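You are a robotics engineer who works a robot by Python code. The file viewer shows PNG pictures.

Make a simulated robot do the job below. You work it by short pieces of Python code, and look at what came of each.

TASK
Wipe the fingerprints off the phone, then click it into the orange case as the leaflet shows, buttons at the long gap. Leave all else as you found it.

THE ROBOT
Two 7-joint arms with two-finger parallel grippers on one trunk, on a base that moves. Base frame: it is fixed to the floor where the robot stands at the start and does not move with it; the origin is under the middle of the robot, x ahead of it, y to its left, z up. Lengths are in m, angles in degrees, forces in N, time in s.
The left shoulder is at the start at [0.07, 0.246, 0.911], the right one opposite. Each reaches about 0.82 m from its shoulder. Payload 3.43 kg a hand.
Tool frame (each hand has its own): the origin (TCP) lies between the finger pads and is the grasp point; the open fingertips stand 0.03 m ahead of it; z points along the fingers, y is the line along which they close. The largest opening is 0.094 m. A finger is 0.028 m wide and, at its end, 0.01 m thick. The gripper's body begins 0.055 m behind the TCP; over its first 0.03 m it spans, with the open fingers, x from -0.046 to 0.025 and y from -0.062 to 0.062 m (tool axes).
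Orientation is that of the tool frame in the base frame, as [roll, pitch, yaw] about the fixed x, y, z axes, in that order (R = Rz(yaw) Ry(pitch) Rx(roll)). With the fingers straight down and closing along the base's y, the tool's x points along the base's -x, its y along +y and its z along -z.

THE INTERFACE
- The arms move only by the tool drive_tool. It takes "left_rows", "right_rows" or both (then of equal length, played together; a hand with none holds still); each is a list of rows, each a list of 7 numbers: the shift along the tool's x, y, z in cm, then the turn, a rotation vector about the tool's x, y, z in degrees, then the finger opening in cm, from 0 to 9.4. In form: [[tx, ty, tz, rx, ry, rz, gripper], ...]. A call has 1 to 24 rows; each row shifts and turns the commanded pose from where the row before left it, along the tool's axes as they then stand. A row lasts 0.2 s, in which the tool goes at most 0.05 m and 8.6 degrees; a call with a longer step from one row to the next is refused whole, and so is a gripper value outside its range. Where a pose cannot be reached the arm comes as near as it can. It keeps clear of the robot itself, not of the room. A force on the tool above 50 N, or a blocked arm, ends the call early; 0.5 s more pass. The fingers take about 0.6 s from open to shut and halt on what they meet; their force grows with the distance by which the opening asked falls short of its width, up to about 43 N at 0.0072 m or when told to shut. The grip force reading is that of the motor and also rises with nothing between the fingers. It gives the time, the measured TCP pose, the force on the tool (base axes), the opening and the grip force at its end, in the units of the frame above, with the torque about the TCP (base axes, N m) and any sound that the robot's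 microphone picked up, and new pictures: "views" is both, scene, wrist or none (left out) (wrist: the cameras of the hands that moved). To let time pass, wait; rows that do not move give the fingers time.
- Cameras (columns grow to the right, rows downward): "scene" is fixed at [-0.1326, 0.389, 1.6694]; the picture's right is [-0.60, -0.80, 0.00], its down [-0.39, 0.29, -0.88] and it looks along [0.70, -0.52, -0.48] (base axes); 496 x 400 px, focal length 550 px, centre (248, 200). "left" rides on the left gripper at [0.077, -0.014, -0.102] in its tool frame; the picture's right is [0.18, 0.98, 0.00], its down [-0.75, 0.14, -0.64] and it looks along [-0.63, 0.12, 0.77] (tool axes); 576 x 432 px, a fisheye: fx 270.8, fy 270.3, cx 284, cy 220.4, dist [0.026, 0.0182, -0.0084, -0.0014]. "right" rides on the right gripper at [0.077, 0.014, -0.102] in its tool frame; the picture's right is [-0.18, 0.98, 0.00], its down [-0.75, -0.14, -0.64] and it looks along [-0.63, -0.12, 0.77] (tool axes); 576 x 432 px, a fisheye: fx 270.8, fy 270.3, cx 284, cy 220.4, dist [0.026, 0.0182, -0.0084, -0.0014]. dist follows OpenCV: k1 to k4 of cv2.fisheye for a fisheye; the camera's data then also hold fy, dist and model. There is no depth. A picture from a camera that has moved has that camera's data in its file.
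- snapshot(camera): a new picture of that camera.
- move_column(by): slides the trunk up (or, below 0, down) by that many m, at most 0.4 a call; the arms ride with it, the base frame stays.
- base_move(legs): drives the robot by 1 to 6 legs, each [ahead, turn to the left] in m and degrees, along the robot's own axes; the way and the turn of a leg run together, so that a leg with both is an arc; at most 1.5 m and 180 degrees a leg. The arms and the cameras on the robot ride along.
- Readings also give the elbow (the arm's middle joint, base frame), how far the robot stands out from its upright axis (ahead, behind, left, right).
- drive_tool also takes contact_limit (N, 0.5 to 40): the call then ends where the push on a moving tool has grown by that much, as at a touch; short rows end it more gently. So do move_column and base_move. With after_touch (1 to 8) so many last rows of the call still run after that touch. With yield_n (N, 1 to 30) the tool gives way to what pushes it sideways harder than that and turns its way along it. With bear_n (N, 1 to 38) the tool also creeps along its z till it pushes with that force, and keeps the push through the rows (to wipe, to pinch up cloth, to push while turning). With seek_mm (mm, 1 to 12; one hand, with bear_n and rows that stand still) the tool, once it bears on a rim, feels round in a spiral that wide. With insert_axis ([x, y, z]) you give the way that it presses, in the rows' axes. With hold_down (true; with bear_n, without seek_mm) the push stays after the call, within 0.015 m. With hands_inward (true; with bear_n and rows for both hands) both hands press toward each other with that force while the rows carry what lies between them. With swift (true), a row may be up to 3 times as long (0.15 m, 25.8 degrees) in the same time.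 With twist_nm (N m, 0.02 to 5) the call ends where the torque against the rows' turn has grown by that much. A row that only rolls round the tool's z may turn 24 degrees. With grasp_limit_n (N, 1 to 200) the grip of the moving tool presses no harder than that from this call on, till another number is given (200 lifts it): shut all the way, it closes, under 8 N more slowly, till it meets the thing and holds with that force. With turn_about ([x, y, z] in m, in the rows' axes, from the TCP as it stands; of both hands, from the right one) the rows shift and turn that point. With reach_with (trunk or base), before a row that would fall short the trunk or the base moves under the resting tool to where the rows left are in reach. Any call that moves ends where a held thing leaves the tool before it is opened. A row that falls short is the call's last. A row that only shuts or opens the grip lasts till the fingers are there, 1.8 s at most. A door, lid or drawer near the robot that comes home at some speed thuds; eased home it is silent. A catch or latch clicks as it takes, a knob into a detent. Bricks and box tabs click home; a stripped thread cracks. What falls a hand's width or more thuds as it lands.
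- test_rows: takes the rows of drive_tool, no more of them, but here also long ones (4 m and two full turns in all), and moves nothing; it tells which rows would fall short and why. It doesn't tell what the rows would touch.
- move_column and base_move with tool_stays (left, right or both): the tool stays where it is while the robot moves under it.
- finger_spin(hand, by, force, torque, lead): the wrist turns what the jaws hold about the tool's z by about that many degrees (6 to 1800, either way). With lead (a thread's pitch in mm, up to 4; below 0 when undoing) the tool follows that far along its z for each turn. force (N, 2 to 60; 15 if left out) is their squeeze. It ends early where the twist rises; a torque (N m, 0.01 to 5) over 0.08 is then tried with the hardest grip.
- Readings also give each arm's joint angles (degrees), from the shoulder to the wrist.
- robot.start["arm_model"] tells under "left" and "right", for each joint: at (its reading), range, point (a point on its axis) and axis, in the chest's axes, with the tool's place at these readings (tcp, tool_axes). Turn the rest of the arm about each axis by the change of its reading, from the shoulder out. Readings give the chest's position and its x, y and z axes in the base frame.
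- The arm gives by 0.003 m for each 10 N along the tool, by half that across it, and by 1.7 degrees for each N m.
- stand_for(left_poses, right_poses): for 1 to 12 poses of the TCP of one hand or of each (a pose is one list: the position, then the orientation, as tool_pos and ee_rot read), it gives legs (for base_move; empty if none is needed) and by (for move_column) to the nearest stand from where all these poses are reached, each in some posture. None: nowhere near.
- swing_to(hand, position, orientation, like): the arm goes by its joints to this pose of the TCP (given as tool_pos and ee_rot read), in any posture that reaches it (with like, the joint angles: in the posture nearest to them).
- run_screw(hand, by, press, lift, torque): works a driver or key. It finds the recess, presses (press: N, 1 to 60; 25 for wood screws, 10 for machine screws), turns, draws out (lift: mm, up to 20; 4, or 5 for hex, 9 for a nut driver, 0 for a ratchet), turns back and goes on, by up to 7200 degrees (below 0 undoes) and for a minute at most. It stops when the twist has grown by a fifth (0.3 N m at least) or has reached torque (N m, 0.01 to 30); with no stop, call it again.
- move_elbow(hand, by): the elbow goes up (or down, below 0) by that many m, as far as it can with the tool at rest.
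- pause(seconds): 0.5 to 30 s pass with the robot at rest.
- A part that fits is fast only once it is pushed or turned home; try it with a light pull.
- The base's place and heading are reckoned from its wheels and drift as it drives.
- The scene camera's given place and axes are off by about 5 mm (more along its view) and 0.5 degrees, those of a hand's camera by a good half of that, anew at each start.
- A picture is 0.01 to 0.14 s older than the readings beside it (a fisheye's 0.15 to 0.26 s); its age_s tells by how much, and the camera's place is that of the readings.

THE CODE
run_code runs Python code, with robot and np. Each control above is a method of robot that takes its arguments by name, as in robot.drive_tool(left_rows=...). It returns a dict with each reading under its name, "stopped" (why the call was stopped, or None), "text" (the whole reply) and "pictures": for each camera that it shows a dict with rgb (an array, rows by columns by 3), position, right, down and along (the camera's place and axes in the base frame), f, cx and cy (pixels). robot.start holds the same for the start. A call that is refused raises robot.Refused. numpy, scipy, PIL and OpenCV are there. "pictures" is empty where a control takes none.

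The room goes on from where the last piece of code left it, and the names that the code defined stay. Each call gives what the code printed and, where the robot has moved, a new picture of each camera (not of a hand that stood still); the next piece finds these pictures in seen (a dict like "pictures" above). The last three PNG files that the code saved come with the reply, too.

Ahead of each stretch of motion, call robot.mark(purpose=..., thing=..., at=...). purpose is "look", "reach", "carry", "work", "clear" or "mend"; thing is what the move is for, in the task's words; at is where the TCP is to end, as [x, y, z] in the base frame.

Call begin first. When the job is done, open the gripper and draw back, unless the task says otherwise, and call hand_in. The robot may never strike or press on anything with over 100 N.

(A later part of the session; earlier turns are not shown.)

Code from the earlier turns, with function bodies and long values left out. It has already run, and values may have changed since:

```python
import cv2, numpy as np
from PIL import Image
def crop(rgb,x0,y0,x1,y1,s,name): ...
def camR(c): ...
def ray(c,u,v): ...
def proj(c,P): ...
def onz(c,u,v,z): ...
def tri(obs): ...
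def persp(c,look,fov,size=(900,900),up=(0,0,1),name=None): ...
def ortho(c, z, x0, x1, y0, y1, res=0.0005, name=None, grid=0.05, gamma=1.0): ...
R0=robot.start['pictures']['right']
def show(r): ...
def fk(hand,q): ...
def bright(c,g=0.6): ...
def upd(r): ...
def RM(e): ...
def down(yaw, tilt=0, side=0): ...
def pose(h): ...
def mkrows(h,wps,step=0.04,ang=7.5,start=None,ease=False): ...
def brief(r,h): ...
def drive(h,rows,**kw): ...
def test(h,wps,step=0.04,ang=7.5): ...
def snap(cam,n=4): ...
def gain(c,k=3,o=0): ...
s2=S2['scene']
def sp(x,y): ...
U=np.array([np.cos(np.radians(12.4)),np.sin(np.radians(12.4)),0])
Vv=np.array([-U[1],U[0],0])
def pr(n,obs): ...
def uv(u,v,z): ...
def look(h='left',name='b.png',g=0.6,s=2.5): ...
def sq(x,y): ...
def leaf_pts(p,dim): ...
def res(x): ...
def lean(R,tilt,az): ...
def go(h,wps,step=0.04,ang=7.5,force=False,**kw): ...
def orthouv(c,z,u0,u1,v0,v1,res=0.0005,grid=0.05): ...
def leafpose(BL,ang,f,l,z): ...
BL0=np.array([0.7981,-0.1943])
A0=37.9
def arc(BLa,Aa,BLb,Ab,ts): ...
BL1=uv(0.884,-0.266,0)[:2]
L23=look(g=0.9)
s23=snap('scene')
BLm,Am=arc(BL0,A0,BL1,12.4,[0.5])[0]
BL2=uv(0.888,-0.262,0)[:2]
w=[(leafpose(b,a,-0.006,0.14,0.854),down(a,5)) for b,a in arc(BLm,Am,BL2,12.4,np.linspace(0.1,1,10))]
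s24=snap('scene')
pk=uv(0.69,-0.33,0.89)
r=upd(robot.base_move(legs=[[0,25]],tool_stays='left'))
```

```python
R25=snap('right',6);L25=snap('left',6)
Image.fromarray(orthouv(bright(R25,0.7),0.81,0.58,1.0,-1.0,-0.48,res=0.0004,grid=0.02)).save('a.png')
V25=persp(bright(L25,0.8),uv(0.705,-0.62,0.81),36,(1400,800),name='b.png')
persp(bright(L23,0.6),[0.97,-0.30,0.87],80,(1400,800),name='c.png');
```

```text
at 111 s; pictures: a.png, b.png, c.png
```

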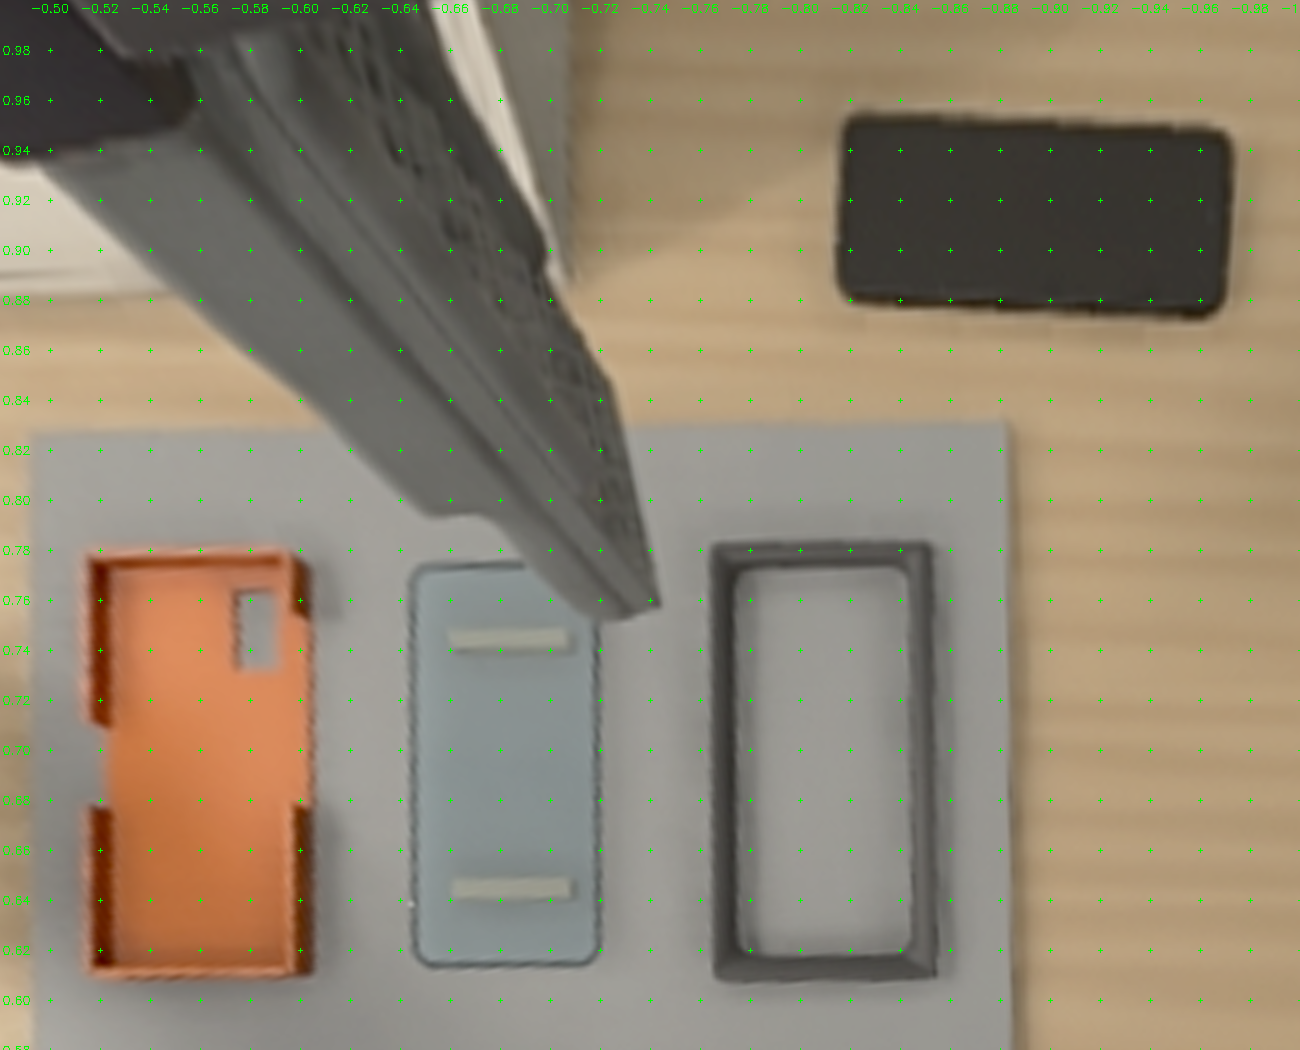

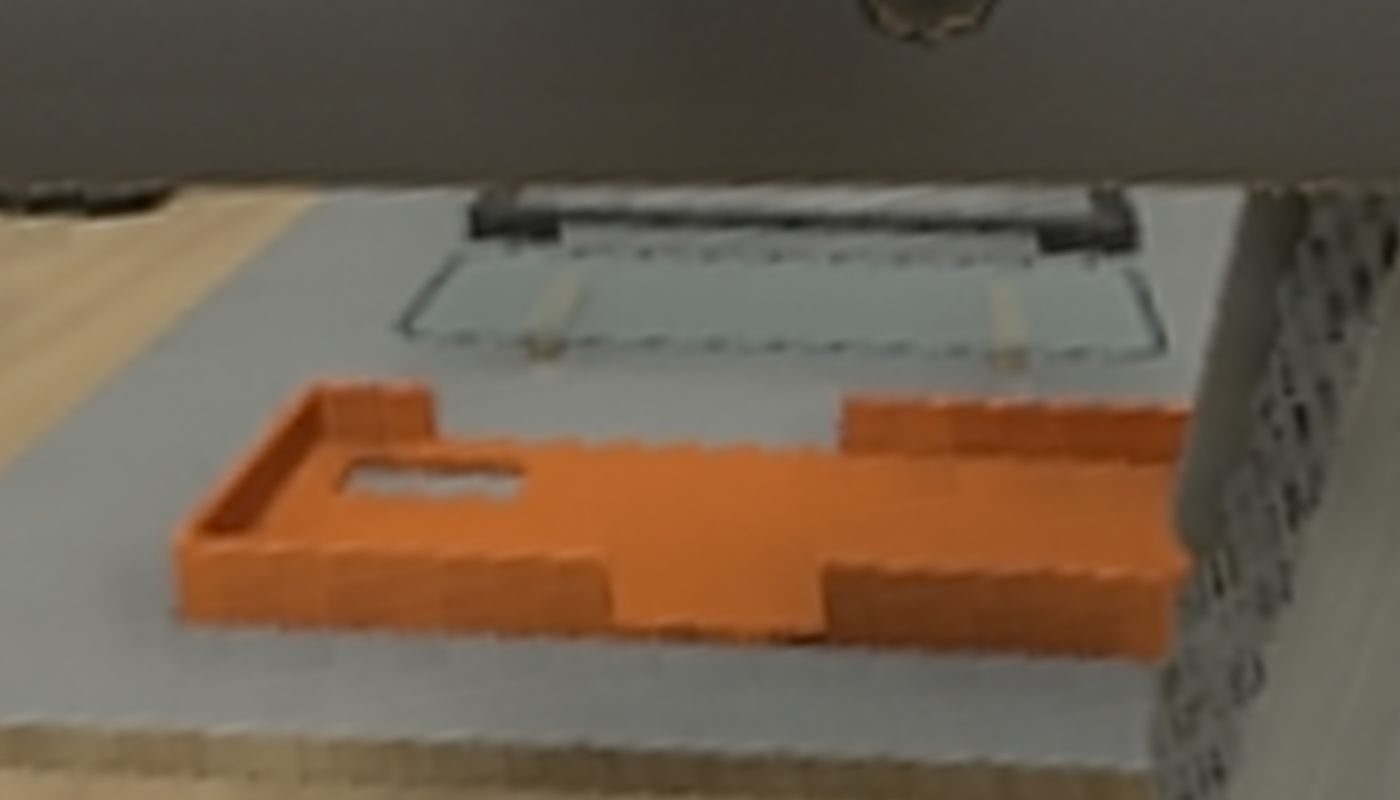

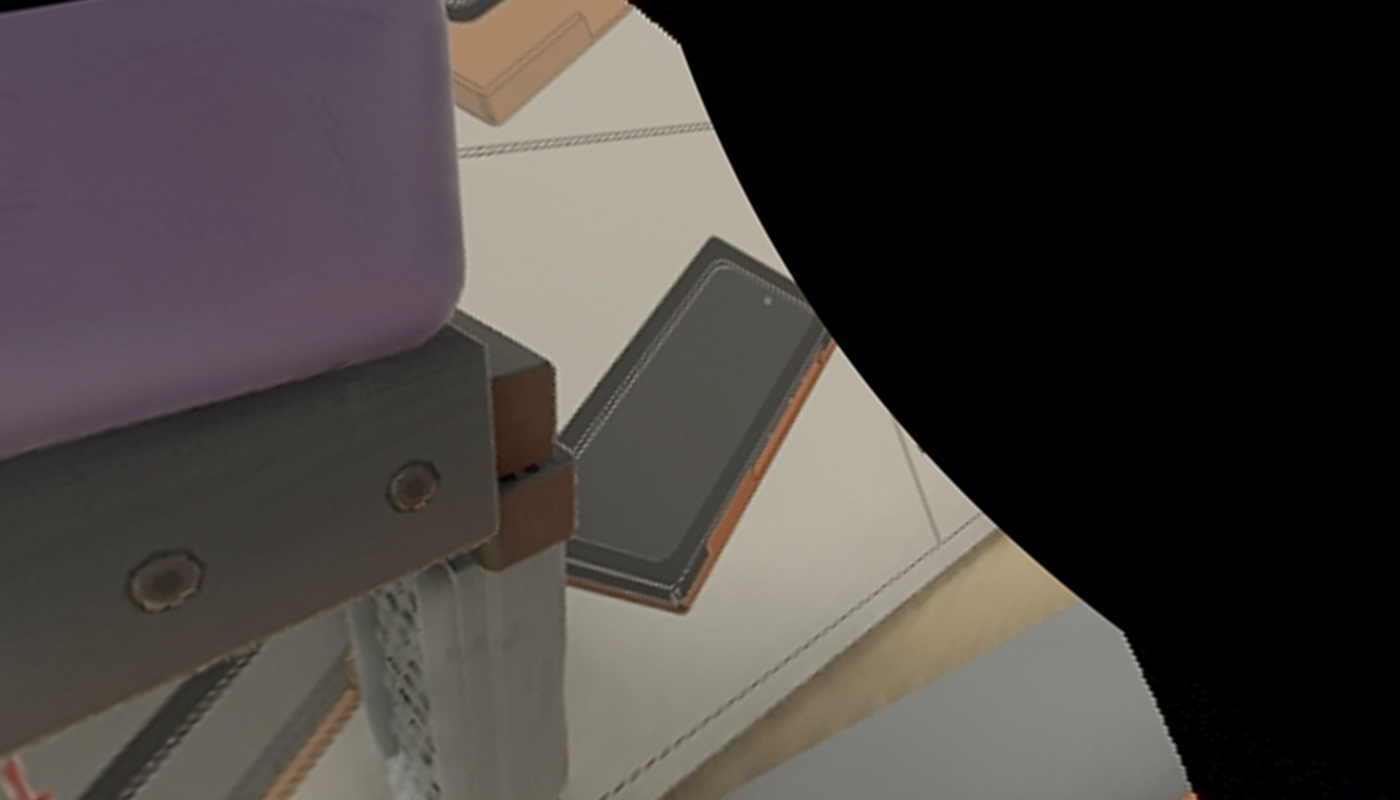

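```python
robot.mark(purpose="reach",thing="phone",at=[1.090,-0.665,0.833])
r=go('right',[([0.95,-0.70,1.07],down(-25)),([1.07,-0.675,0.96],down(-70)),([1.09,-0.665,0.895],down(-79.7))])
R26=look('right',g=0.8)
ortho(gain(R26,2.5,0),0.81,1.01,1.17,-0.78,-0.55,res=0.0002,name='t.png',grid=0.02);
```

```text
time_s: 114.3
right_tool_pos: [1.0896, -0.6658, 0.8966]
right_ee_rot: [179.8, 0.1, 100.1]
right_force: [0.9, 0.7, 0.4]
right_ft_torque: [0.02, 0.0, -0.03]
right_width: 0.094
right_grip_force: 0.1
right_joint angles: [120.3, 38.3, 46.0, 60.1, -27.4, -99.2, 145.6]
right_elbow: [0.8006, -0.836, 1.1132]
right joints allow a turn about the tool's z of: [60.0, -340.0]
stopped: None
at 114 s; pictures: scene, right, b.png, t.png
```

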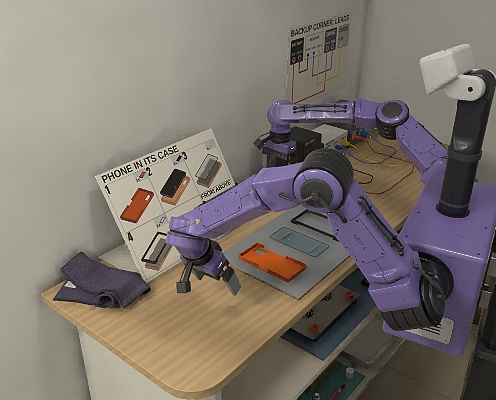

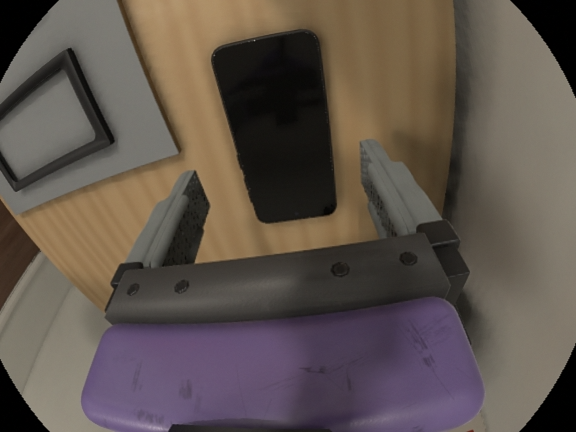

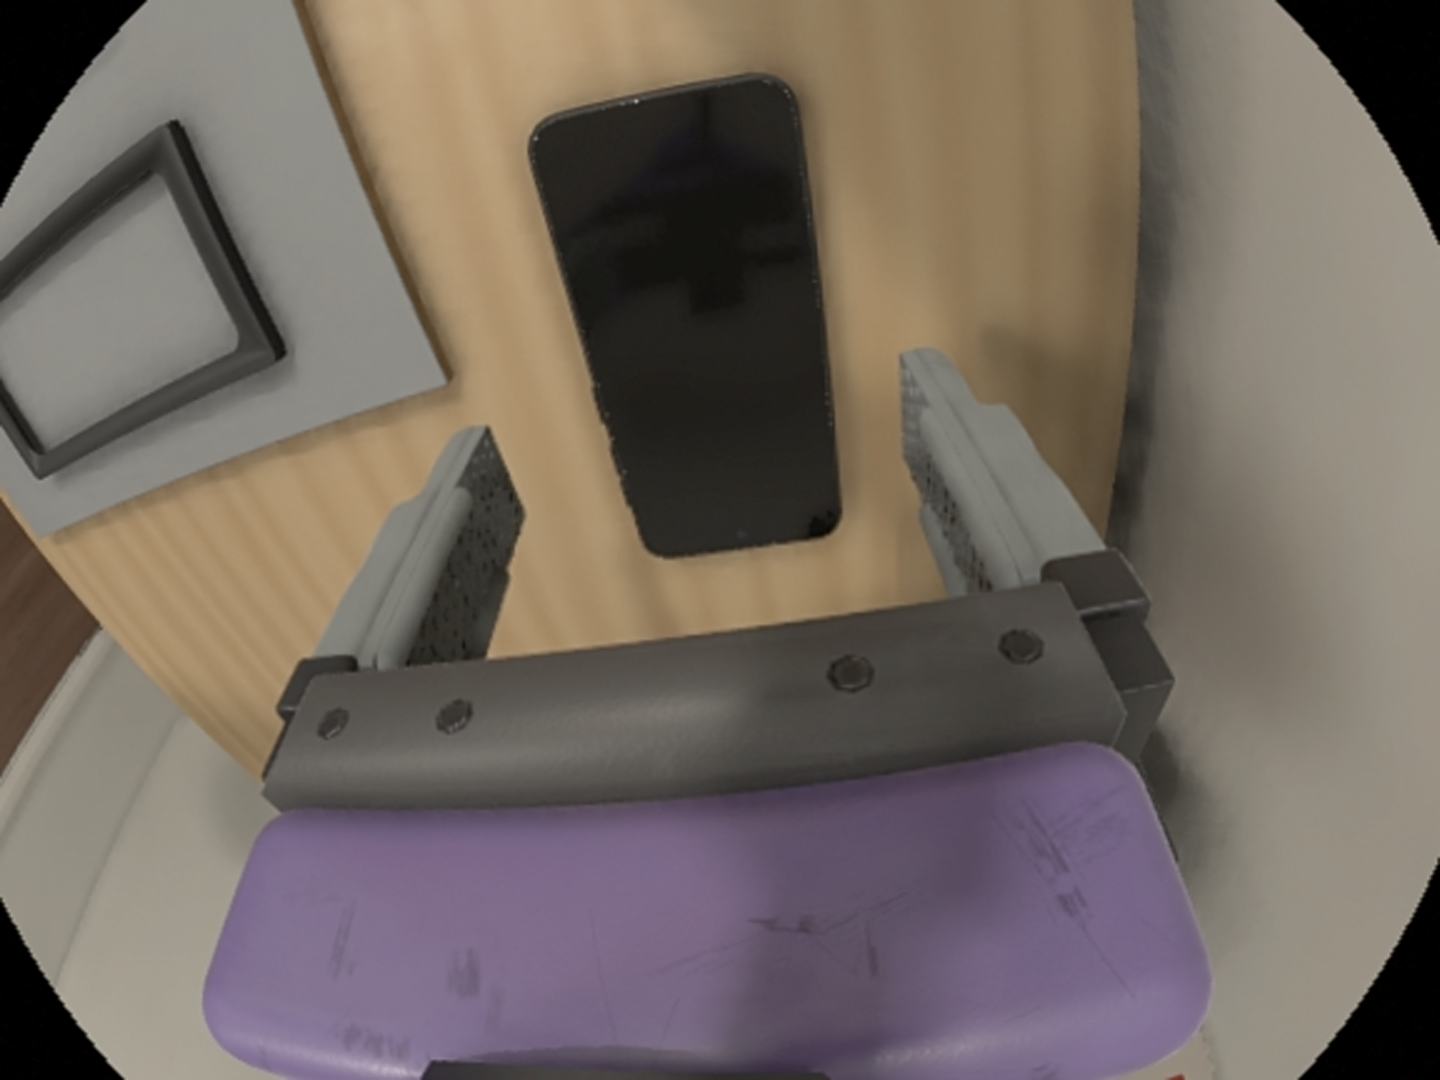

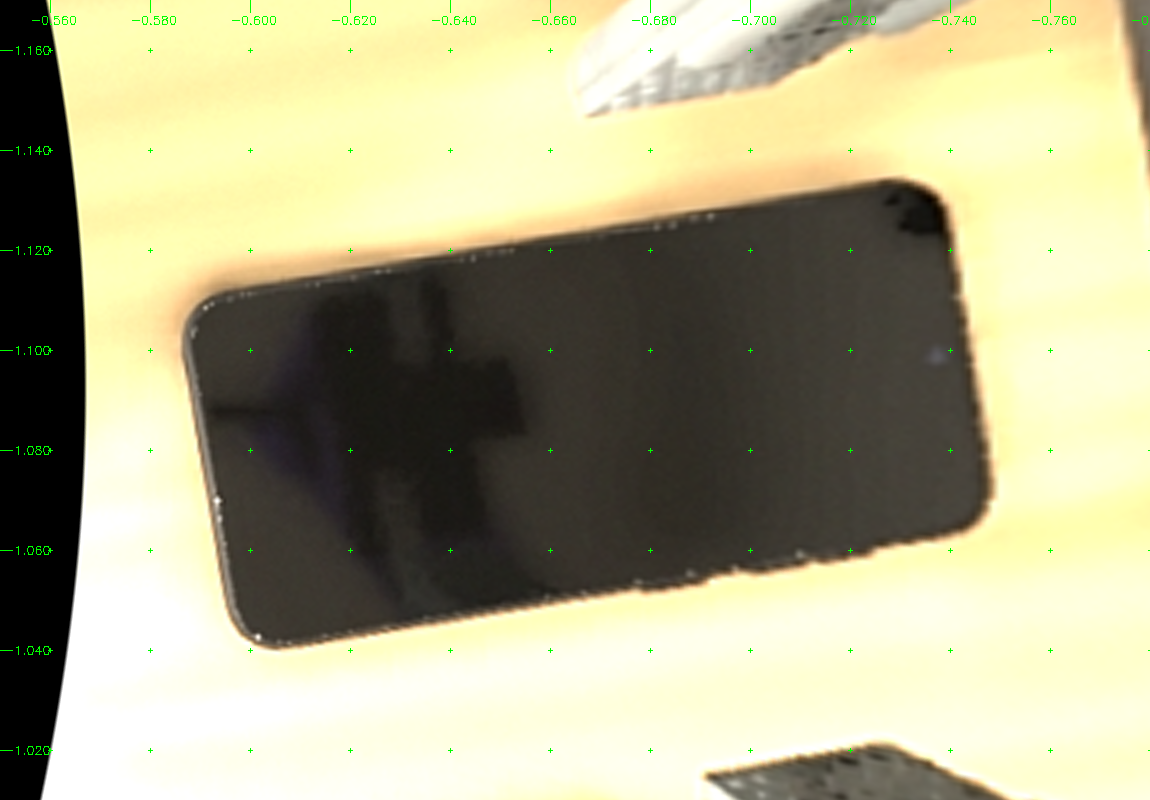

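```python
from scipy.ndimage import map_coordinates, gaussian_filter1d
def cam_in_tool(c,p,R):
    d=dict(c);d['position']=R.T@(c['position']-p)
    for k in('right','down','along'): d[k]=R.T@c[k]
    return d
P26=pose('right')
CT=cam_in_tool(R26,*P26);print({k:np.round(CT[k],4) for k in('position','right','down','along')})
c0=cam_in_tool(R0,np.array(robot.start['right_tool_pos']),RM(robot.start['right_ee_rot']));print({k:np.round(c0[k],4) for k in('position','right','down','along')})
def intool(c):
    d=dict(c)
    for k in('position','right','down','along'): d[k]=CT[k]
    return d
def orthot(c,z,x0=-0.1,x1=0.1,y0=-0.07,y1=0.07,res=0.0002,grid=0.01):
    # tool-frame view: up = -x, left = +y
    c=intool(c)
    Y,X=np.meshgrid(np.arange(y1,y0,-res),np.arange(x0,x1,res))
    m=proj(c,np.stack([X,Y,np.full_like(X,z)],-1)).astype(np.float32)
    im=cv2.remap(c['rgb'],m[...,0],m[...,1],cv2.INTER_CUBIC)
    if grid:
        for x in np.arange(np.ceil(x0/grid)*grid,x1,grid):
            r=int(round((x-x0)/res)); cv2.putText(im,'%d'%round(x*1000),(2,r+4),0,0.4,(0,255,0),1)
            for y in np.arange(np.ceil(y0/grid)*grid,y1,grid):
                cv2.drawMarker(im,(int(round((y1-y)/res)),r),(0,255,0),cv2.MARKER_CROSS,3,1)
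        for y in np.arange(np.ceil(y0/grid)*grid,y1,grid):
            cv2.putText(im,'%d'%round(y*1000),(int(round((y1-y)/res))-10,12),0,0.4,(0,255,0),1)
    return im
Image.fromarray(orthot(bright(R26),0.03,-0.04,0.03,res=0.0001)).save('a.png')
def edges(c,P0,P1,nrm,n=25,w=0.003,sign=1,feat=None):
    # strongest rise (sign=1) of feat along nrm, near the 3D line P0..P1; gives pixels and 3D points
    im=c.get('rgbf',c['rgb'].astype(np.float32)); g=im.mean(2) if feat is None else feat(im)
    ts=np.arange(-w,w,0.00005);out=[]
    for s in np.linspace(0,1,n):
        P=np.array(P0)*(1-s)+np.array(P1)*s+ts[:,None]*np.array(nrm)
        m=proj(c,P)
        if m[:,1].min()<0 or m[:,0].min()<0 or m[:,0].max()>g.shape[1]-1: continue
        v=map_coordinates(g,[m[:,1],m[:,0]],order=1)
        d=sign*gaussian_filter1d(v,6,order=1,mode='nearest');i=d.argmax();out.append(P[i])
    return np.array(out)
def fitrect(c,ctr,yaw,Lh,Wh,z,segs,w=0.004,sign=1,feat=None):
    a=np.radians(yaw);A=np.array([np.cos(a),np.sin(a),0]);B=np.array([-A[1],A[0],0]);C=np.array([ctr[0],ctr[1],z]);out={}
    for name,(s0,s1) in segs.items():
        n,t,h={'top':(A,B,Lh),'bot':(-A,B,Lh),'left':(B,A,Wh),'right':(-B,A,Wh)}[name.rstrip('0123')]
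        P=edges(c,C+n*h+t*s0,C+n*h+t*s1,n,w=w,sign=sign,feat=feat)
        if len(P)<3: print(name,'none');continue
        x=(P-C)@t;y=(P-C)@n;k=np.polyfit(x,y,1)
        for it in range(3):
            e=y-np.polyval(k,x);ok=abs(e)<=max(2*np.median(abs(e))*1.5,0.00005);k=np.polyfit(x[ok],y[ok],1)
        print(name,'dist at mid %.2f mm (s=%.0f), at 0 %.2f, slope %.2f deg, rms %.2f n=%d'%(np.polyval(k,x.mean())*1e3,x.mean()*1e3,k[1]*1e3,np.degrees(k[0]),np.std(e[ok])*1e3,ok.sum()));out[name]=P[ok]
    return out
for c in (R26,R25):
  for z in (0.808,0.812):
    print(z);fitrect(c,(1.0875,-0.668),-80,0.077,0.036,z,dict(top=(-.022,.022),bot=(-.022,.022),left=(-.06,.06),right=(-.06,.01)),w=0.005)
```

```text
{'position': array([ 0.0782,  0.0134, -0.1032]), 'right': array([-1.839e-01,  9.830e-01,  4.000e-04]), 'down': array([-0.7534, -0.1407, -0.6423]), 'along': array([-0.6313, -0.1184,  0.7665])}
{'position': array([ 0.0781,  0.0125, -0.1027]), 'right': array([-1.814e-01,  9.833e-01, -3.000e-04]), 'down': array([-0.7539, -0.1394, -0.6419]), 'along': array([-0.6313, -0.1161,  0.7668])}
0.808
top dist at mid 79.07 mm (s=-0), at 0 79.07, slope 0.82 deg, rms 0.32 n=25
bot dist at mid 78.48 mm (s=0), at 0 78.48, slope -0.18 deg, rms 0.07 n=23
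left dist at mid 36.48 mm (s=0), at 0 36.48, slope -0.47 deg, rms 0.14 n=23
right dist at mid 37.04 mm (s=-25), at 0 37.42, slope 0.85 deg, rms 0.03 n=19
0.812
top dist at mid 75.74 mm (s=-0), at 0 75.74, slope 0.69 deg, rms 0.32 n=25
bot dist at mid 78.53 mm (s=0), at 0 78.53, slope -0.33 deg, rms 0.09 n=24
left dist at mid 36.09 mm (s=0), at 0 36.09, slope -0.39 deg, rms 0.13 n=22
right dist at mid 35.92 mm (s=-25), at 0 36.30, slope 0.87 deg, rms 0.27 n=25
0.808
top dist at mid 75.66 mm (s=-0), at 0 75.66, slope -4.51 deg, rms 1.25 n=24
bot dist at mid 72.67 mm (s=0), at 0 72.67, slope 0.03 deg, rms 0.17 n=25
left dist at mid 35.72 mm (s=0), at 0 35.72, slope -0.91 deg, rms 0.71 n=24
right dist at mid 40.39 mm (s=-25), at 0 40.41, slope 0.05 deg, rms 0.25 n=25
0.812
top dist at mid 74.84 mm (s=-0), at 0 74.84, slope -4.02 deg, rms 1.21 n=25
bot dist at mid 72.57 mm (s=0), at 0 72.57, slope 0.09 deg, rms 0.22 n=25
left dist at mid 32.59 mm (s=0), at 0 32.59, slope -0.67 deg, rms 0.51 n=24
right dist at mid 36.05 mm (s=-25), at 0 35.79, slope -0.59 deg, rms 0.59 n=22
at 114 s; pictures: a.png
```

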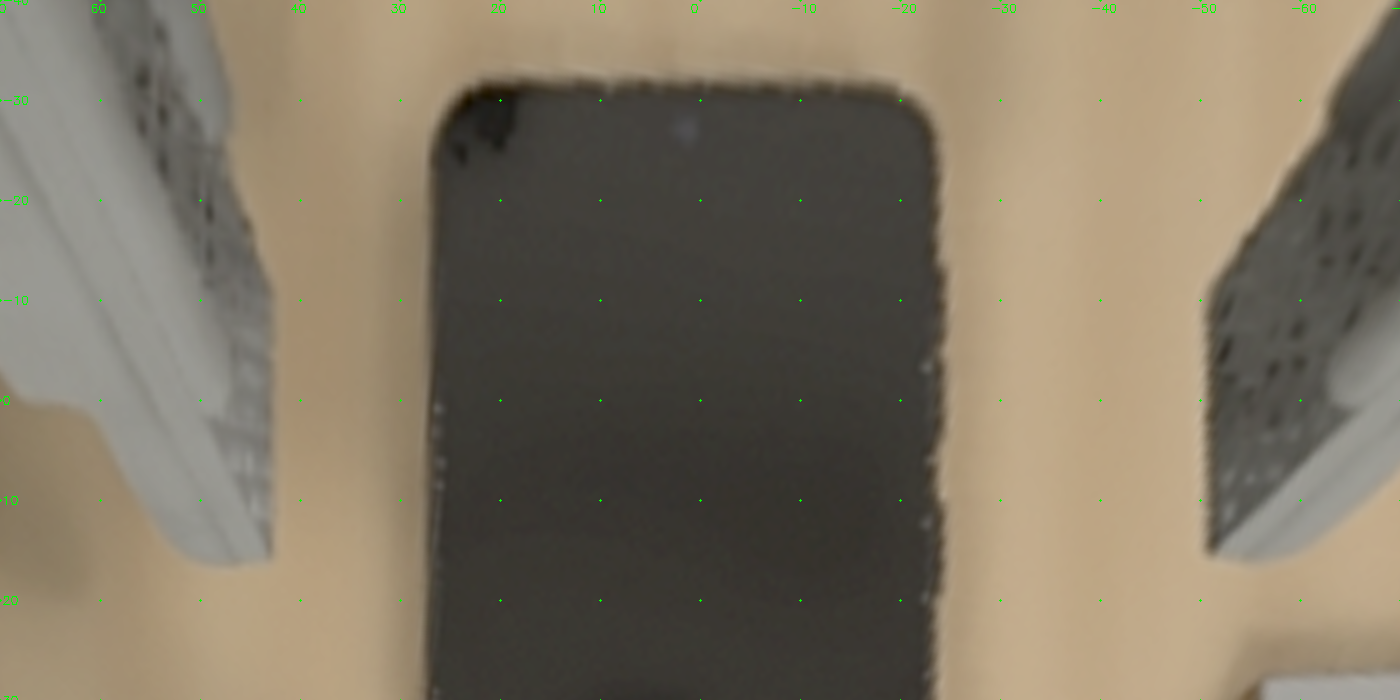

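```python
CT['position']=np.array([0.0781-0.0023,0.0134+0.0039,-0.1030])
def fixR(c,P):
    p,R=P;d=dict(c);d['position']=p+R@CT['position']
    for k in('right','down','along'): d[k]=R@CT[k]
    return d
G=np.array([1.0915,-0.6698])
robot.mark(purpose="reach",thing="phone",at=[1.0915,-0.6698,0.832])
r=go('right',[([*G,0.868],down(-80.6)),([*G,0.846],None)],step=0.015)
R27=snap('right');P27=pose('right')
Image.fromarray(orthot(bright(R27),P27[0][2]-0.808)).save('a.png')
fitrect(fixR(R27,P27),G,-80.6,0.079,0.037,0.808,dict(bot=(-.022,.022),left=(-.06,-.02),right=(-.06,-.02)),w=0.005);
```

```text
time_s: 115.6
right_tool_pos: [1.0917, -0.669, 0.8445]
right_ee_rot: [-179.7, -0.1, 99.5]
right_force: [0.3, 0.0, 0.5]
right_ft_torque: [0.01, 0.02, 0.0]
right_width: 0.094
right_grip_force: 0.1
right_joint angles: [116.1, 38.6, 44.0, 60.8, -30.1, -91.8, 142.5]
right_elbow: [0.8065, -0.8371, 1.0969]
right joints allow a turn about the tool's z of: [60.0, -330.0]
stopped: None
bot dist at mid 78.42 mm (s=-0), at 0 78.42, slope 0.51 deg, rms 0.04 n=22
left dist at mid 35.33 mm (s=-40), at 0 35.62, slope 0.42 deg, rms 0.05 n=24
right dist at mid 37.83 mm (s=-40), at 0 37.49, slope -0.49 deg, rms 0.08 n=25
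at 116 s; pictures: scene, right, a.png
```

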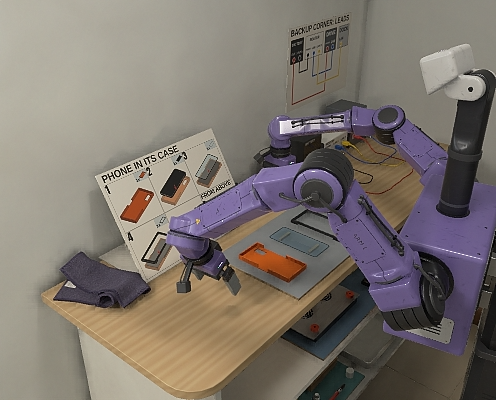

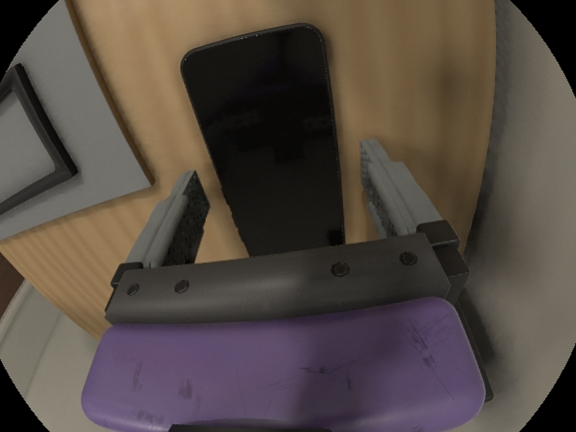

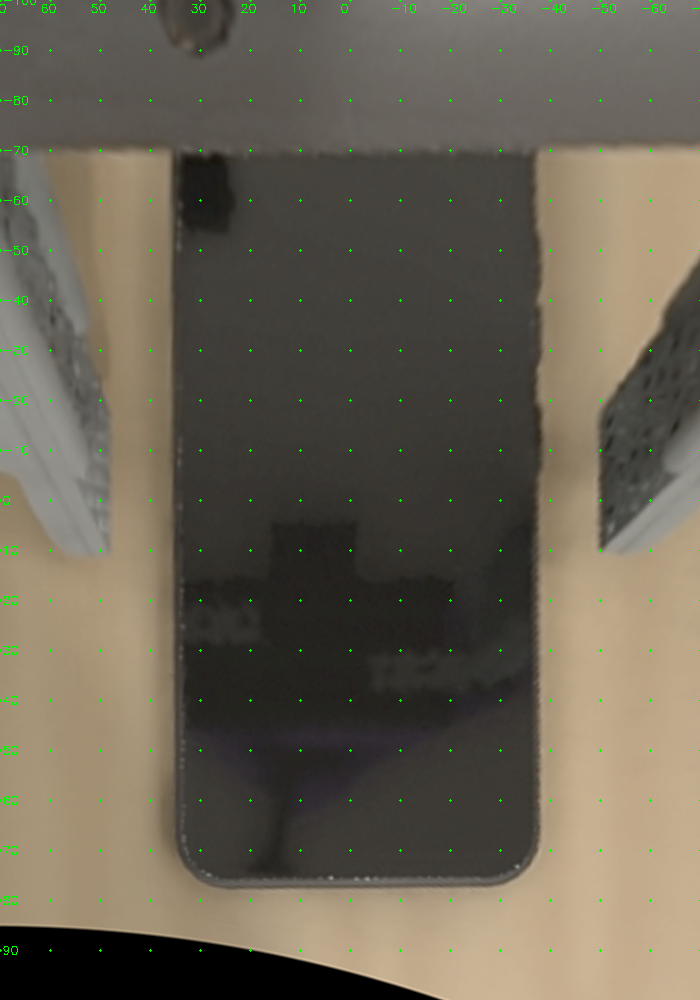

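```python
G=np.array([1.0906,-0.6703])
rows=mkrows('right',[([*G,0.836],down(-80.2),9.4,0.004),([*G,0.824],None,9.4,0.0015)])
r=drive('right',rows,contact_limit=3)
```

```text
time_s: 118.3
right_tool_pos: [1.091, -0.6707, 0.8293]
right_ee_rot: [-179.9, -0.2, 100.0]
right_force: [-0.3, 0.2, 0.5]
right_ft_torque: [-0.03, -0.03, 0.0]
right_width: 0.094
right_grip_force: 0.1
right_joint angles: [114.2, 39.8, 45.6, 61.9, -32.9, -90.0, 142.2]
right_elbow: [0.8068, -0.838, 1.0862]
right joints allow a turn about the tool's z of: [60.0, -330.0]
stopped in row 11 (right hand): the force on the tool changed by as much as was asked; the commanded pose now lies on the row's line, as far along as the tool got
stopped: stopped in row 11 (right hand): the force on the tool changed by as much as was asked; the commanded pose now lies on the row's line, as far along as the tool got
at 118 s; pictures: scene, right
```

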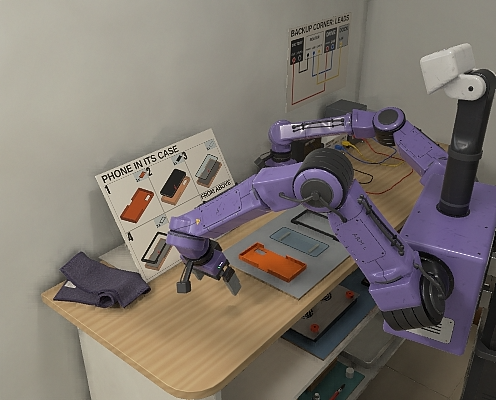

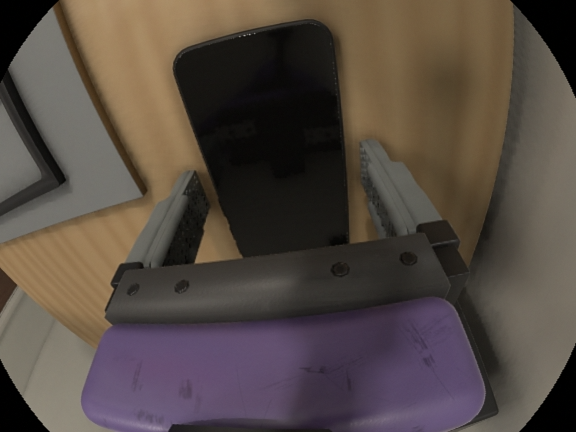

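```python
r=drive('right',[[0,0,-0.2,0,0,0,8.8],[0,0,0,0,0,0,8.0],[0,0,0,0,0,0,6.0],[0,0,0,0,0,0,6.0]],grasp_limit_n=28)
R28=snap('right');P28=pose('right')
def fit_tool(c,z,Lh=0.079,Wh=0.037,**kw):
    return fitrect(intool(c),(0,0),180,Lh,Wh,z,dict(bot=(-.022,.022),left=(-.062,-.02),right=(-.062,-.02),left2=(0.022,0.055),right2=(.022,.055)),w=0.004,**kw)
fit_tool(R28,0.026);
Image.fromarray(orthot(bright(R28),0.026)).save('a.png')
```

```text
time_s: 119.8
right_tool_pos: [1.0913, -0.6696, 0.8304]
right_ee_rot: [-179.8, -0.1, 100.0]
right_force: [-1.4, 0.1, 0.7]
right_mean force: [-0.24, -0.37, 0.13]
right_ft_torque: [0.07, 0.03, -0.01]
right_width: 0.0758
right_grip_force: 25.8
right_joint angles: [114.1, 39.4, 45.6, 61.3, -32.5, -90.4, 142.1]
right_elbow: [0.8104, -0.8421, 1.0896]
right joints allow a turn about the tool's z of: [60.0, -330.0]
heard: click, click
stopped: None
bot dist at mid 78.71 mm (s=-0), at 0 78.71, slope -0.20 deg, rms 0.04 n=24
left dist at mid 37.38 mm (s=-41), at 0 37.20, slope -0.25 deg, rms 0.07 n=25
right dist at mid 37.15 mm (s=-41), at 0 37.16, slope 0.01 deg, rms 0.05 n=25
left2 dist at mid 37.91 mm (s=38), at 0 37.10, slope 1.21 deg, rms 0.25 n=23
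right2 dist at mid 37.77 mm (s=38), at 0 40.54, slope -4.12 deg, rms 0.52 n=25
at 120 s; pictures: scene, right, a.png
```

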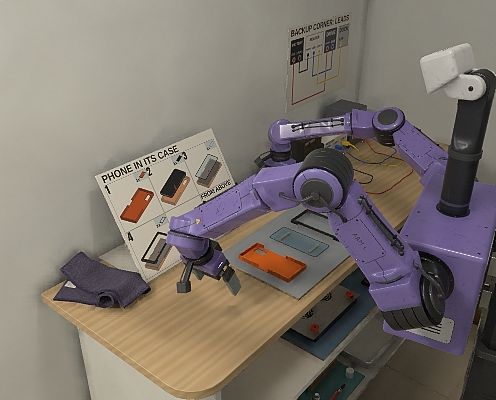

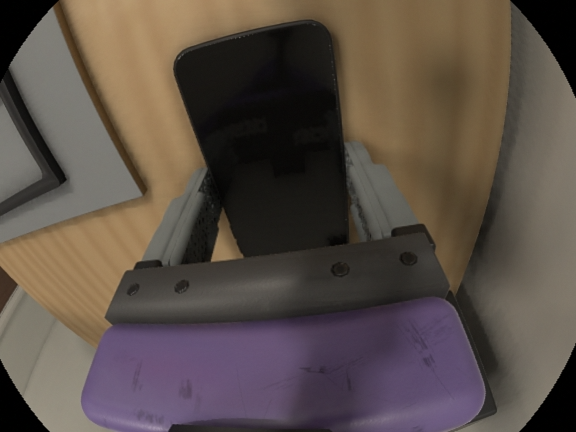

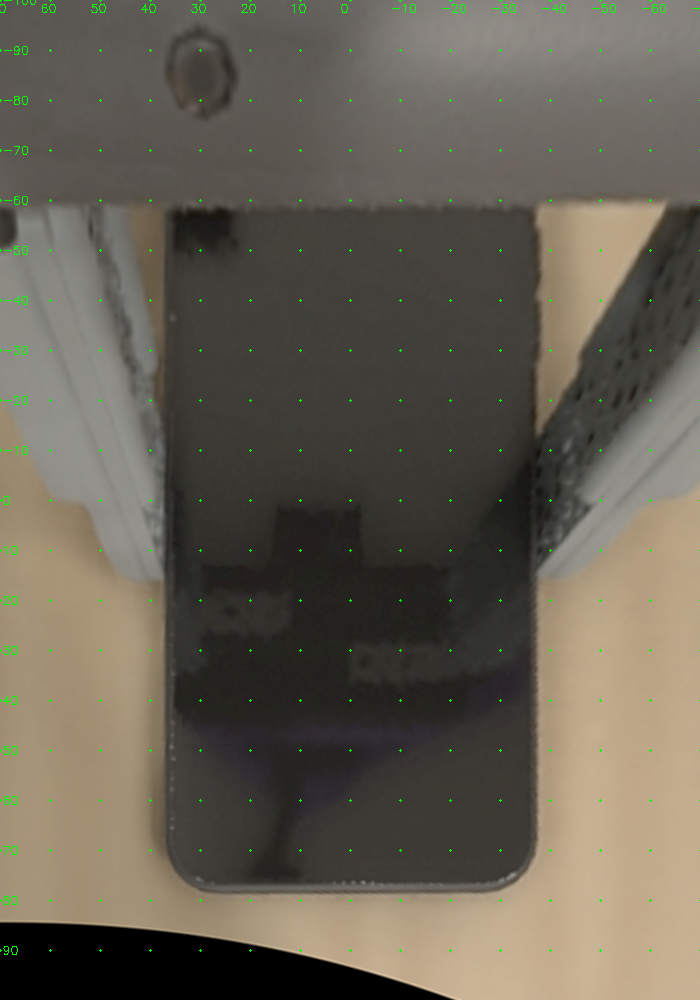

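```python
CS=uv(0.701,-0.556,0)
robot.mark(purpose="carry",thing="phone",at=[float(CS[0]),float(CS[1]),0.837])
w=[([1.09,-0.67,0.85],None,None,0.01),([1.06,-0.665,0.885],down(-70)),(uv(0.79,-0.78,0.90),down(-28)),(uv(0.712,-0.635,0.89),down(12.6))]
test('right',w+[([CS[0],CS[1],0.85],None)])
r=go('right',w,step=0.035,ang=6.5)
R29=look('right',g=0.8);P29=pose('right')
fit_tool(R29,0.026);
L29=snap('left')
Image.fromarray(orthouv(bright(fixR(R29,P29),0.7),0.818,0.60,0.80,-0.62,-0.49,res=0.0002,grid=0.01)).save('a.png')
persp(bright(L29,0.8),uv(0.705,-0.60,0.825),36,(1400,800),name='c.png');
```

```text
19 every row is in reach
time_s: 124.0
right_tool_pos: [0.8313, -0.4667, 0.8898]
right_ee_rot: [180.0, 0.1, -167.5]
right_force: [0.5, -0.7, -1.2]
right_ft_torque: [0.02, 0.0, 0.01]
right_width: 0.0758
right_grip_force: 25.5
right_joint angles: [120.7, 30.7, 66.3, 103.1, -37.7, -93.6, 104.6]
right_elbow: [0.7981, -0.797, 1.1368]
right joints allow a turn about the tool's z of: [130.0, -320.0]
stopped: None
bot dist at mid 78.63 mm (s=-0), at 0 78.63, slope -0.22 deg, rms 0.04 n=25
left dist at mid 37.43 mm (s=-41), at 0 37.28, slope -0.21 deg, rms 0.06 n=25
right dist at mid 37.18 mm (s=-41), at 0 37.18, slope -0.01 deg, rms 0.09 n=21
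left2 dist at mid 37.93 mm (s=38), at 0 37.19, slope 1.10 deg, rms 0.25 n=23
right2 dist at mid 37.32 mm (s=38), at 0 37.66, slope -0.50 deg, rms 0.07 n=20
at 124 s; pictures: scene, right, b.png, a.png, c.png
```

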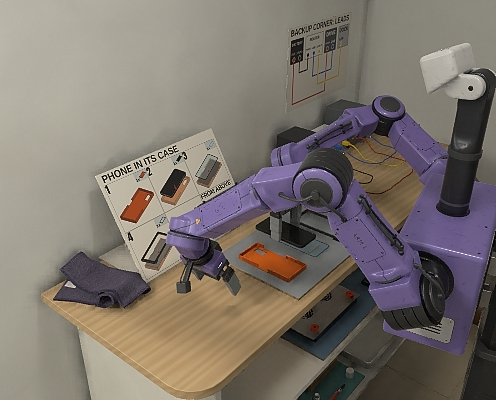

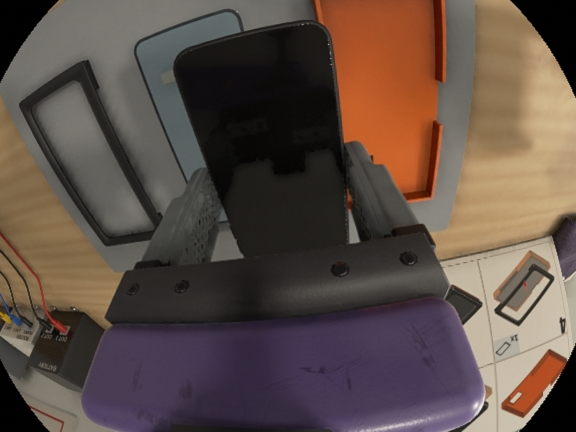

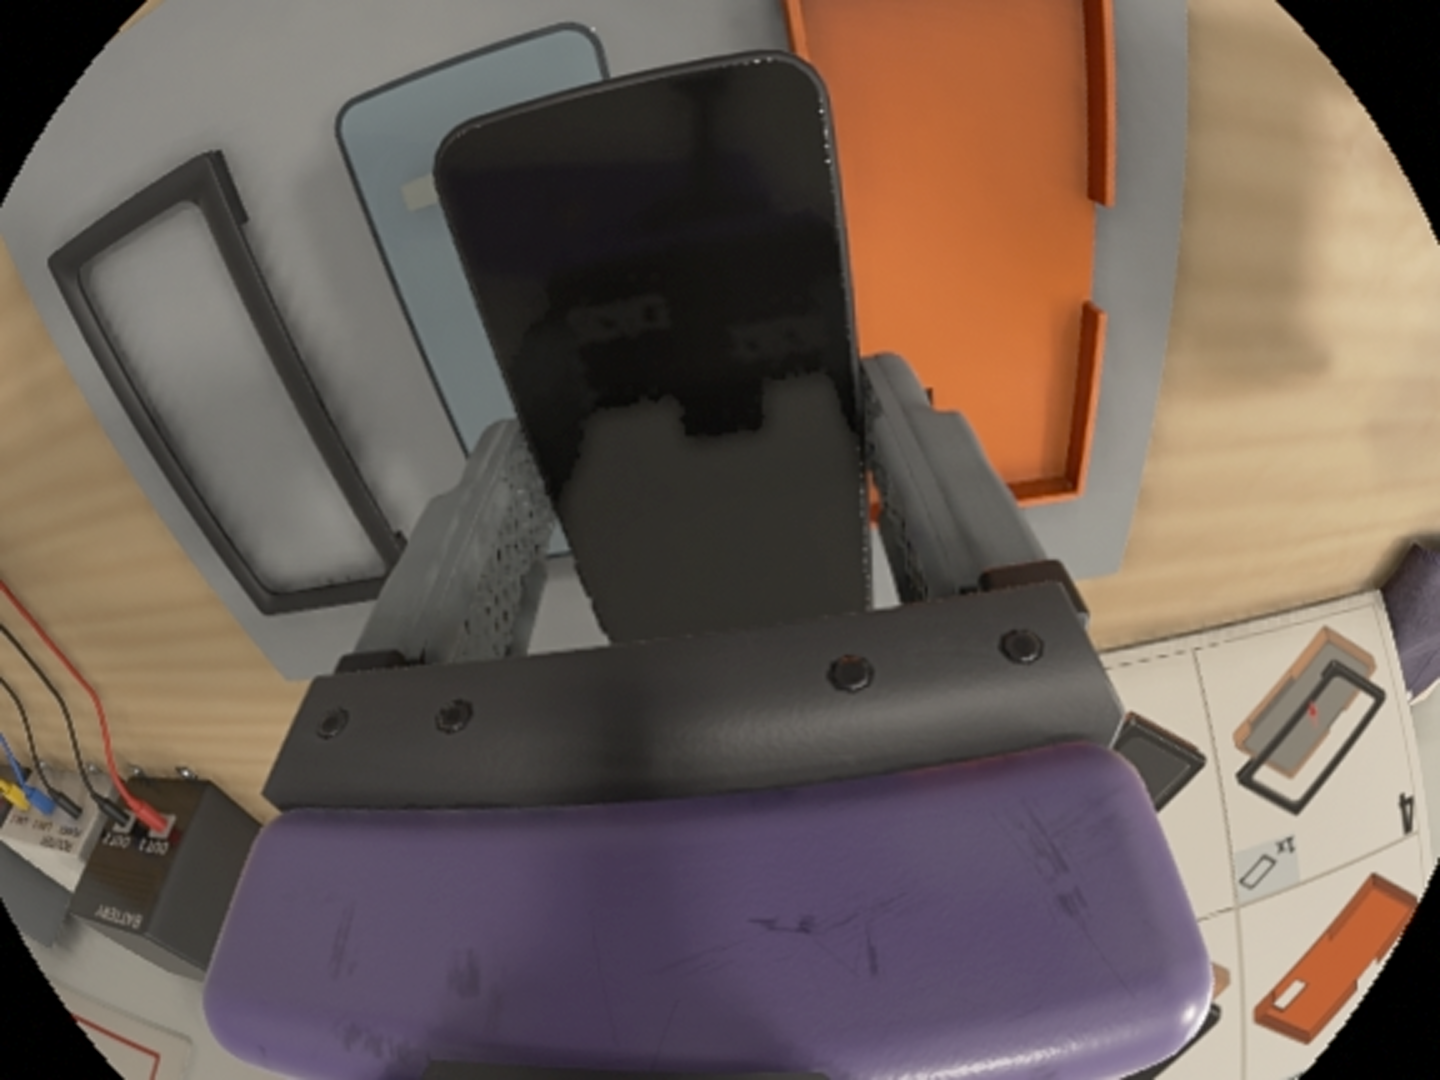

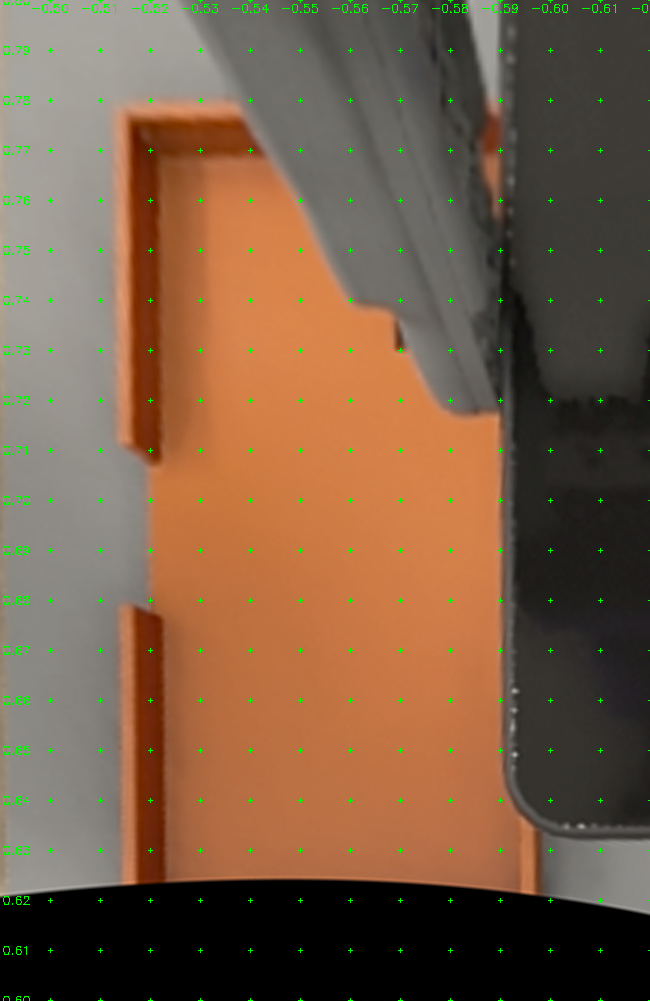

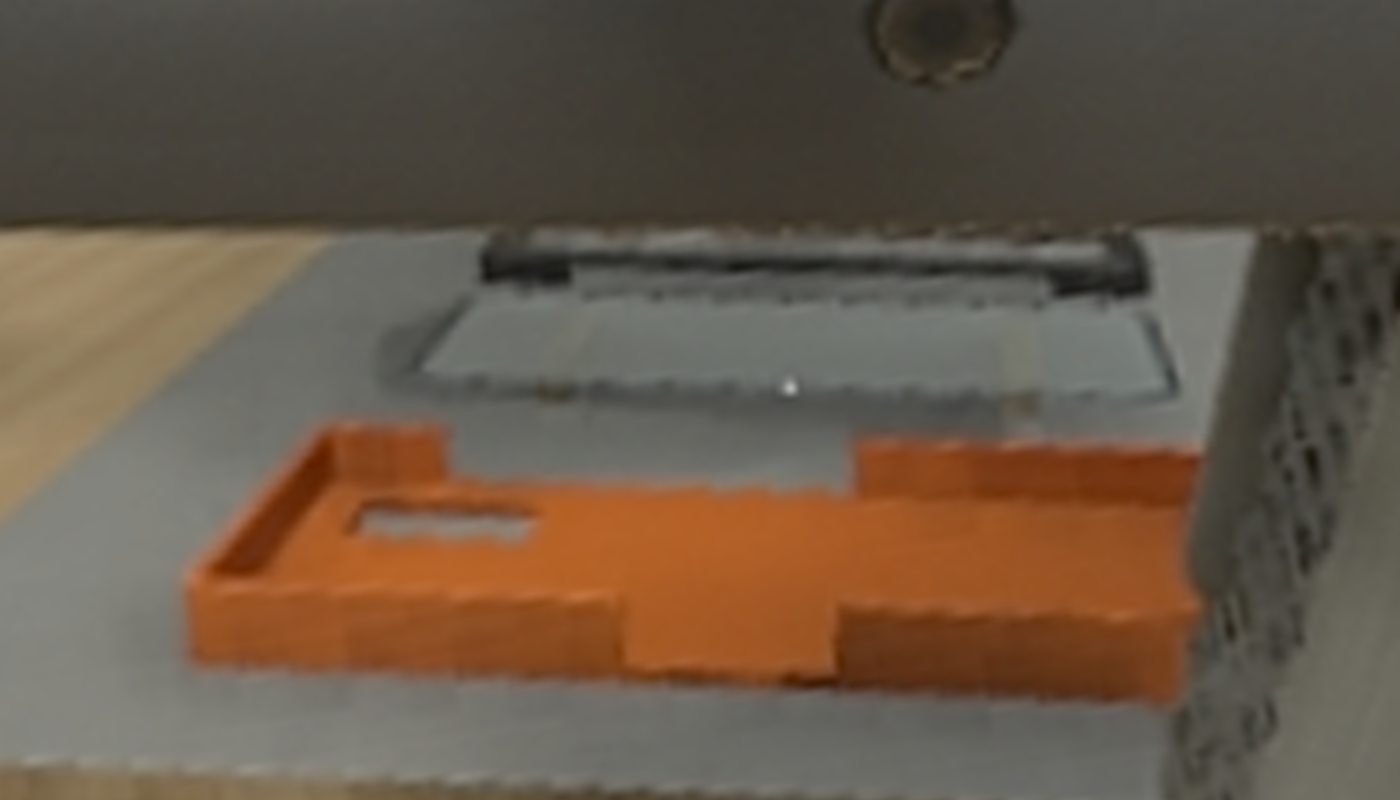

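```python
CS=uv(0.6955,-0.5553,0)
robot.mark(purpose="carry",thing="phone",at=[float(CS[0]),float(CS[1]),0.837])
r=go('right',[(uv(0.698,-0.572,0.868),down(12.9)),(uv(0.6955,-0.5553,0.8545),None,None,0.012)],step=0.025)
R30=look('right',g=0.8);P30=pose('right');print(P30[0]@U,P30[0]@Vv)
L30=snap('left')
Image.fromarray(orthot(bright(R30),P30[0][2]-0.818,-0.07,0.095,-0.06,0.06,res=0.00015)).save('a.png')
persp(bright(L30,0.8),uv(0.705,-0.56,0.825),36,(1400,800),name='c.png');
```

```text
time_s: 125.5
right_tool_pos: [0.7971, -0.3927, 0.8543]
right_ee_rot: [-179.8, 0.4, -167.0]
right_force: [-0.6, 0.0, -1.7]
right_ft_torque: [0.0, 0.05, 0.01]
right_width: 0.0758
right_grip_force: 25.5
right_joint angles: [115.5, 16.2, 67.2, 94.5, -40.3, -88.3, 107.8]
right_elbow: [0.798, -0.7215, 1.1212]
right joints allow a turn about the tool's z of: [110.0, -320.0]
stopped: None
0.6941789100816596 -0.5547047329866939
at 126 s; pictures: scene, right, b.png, a.png, c.png
```

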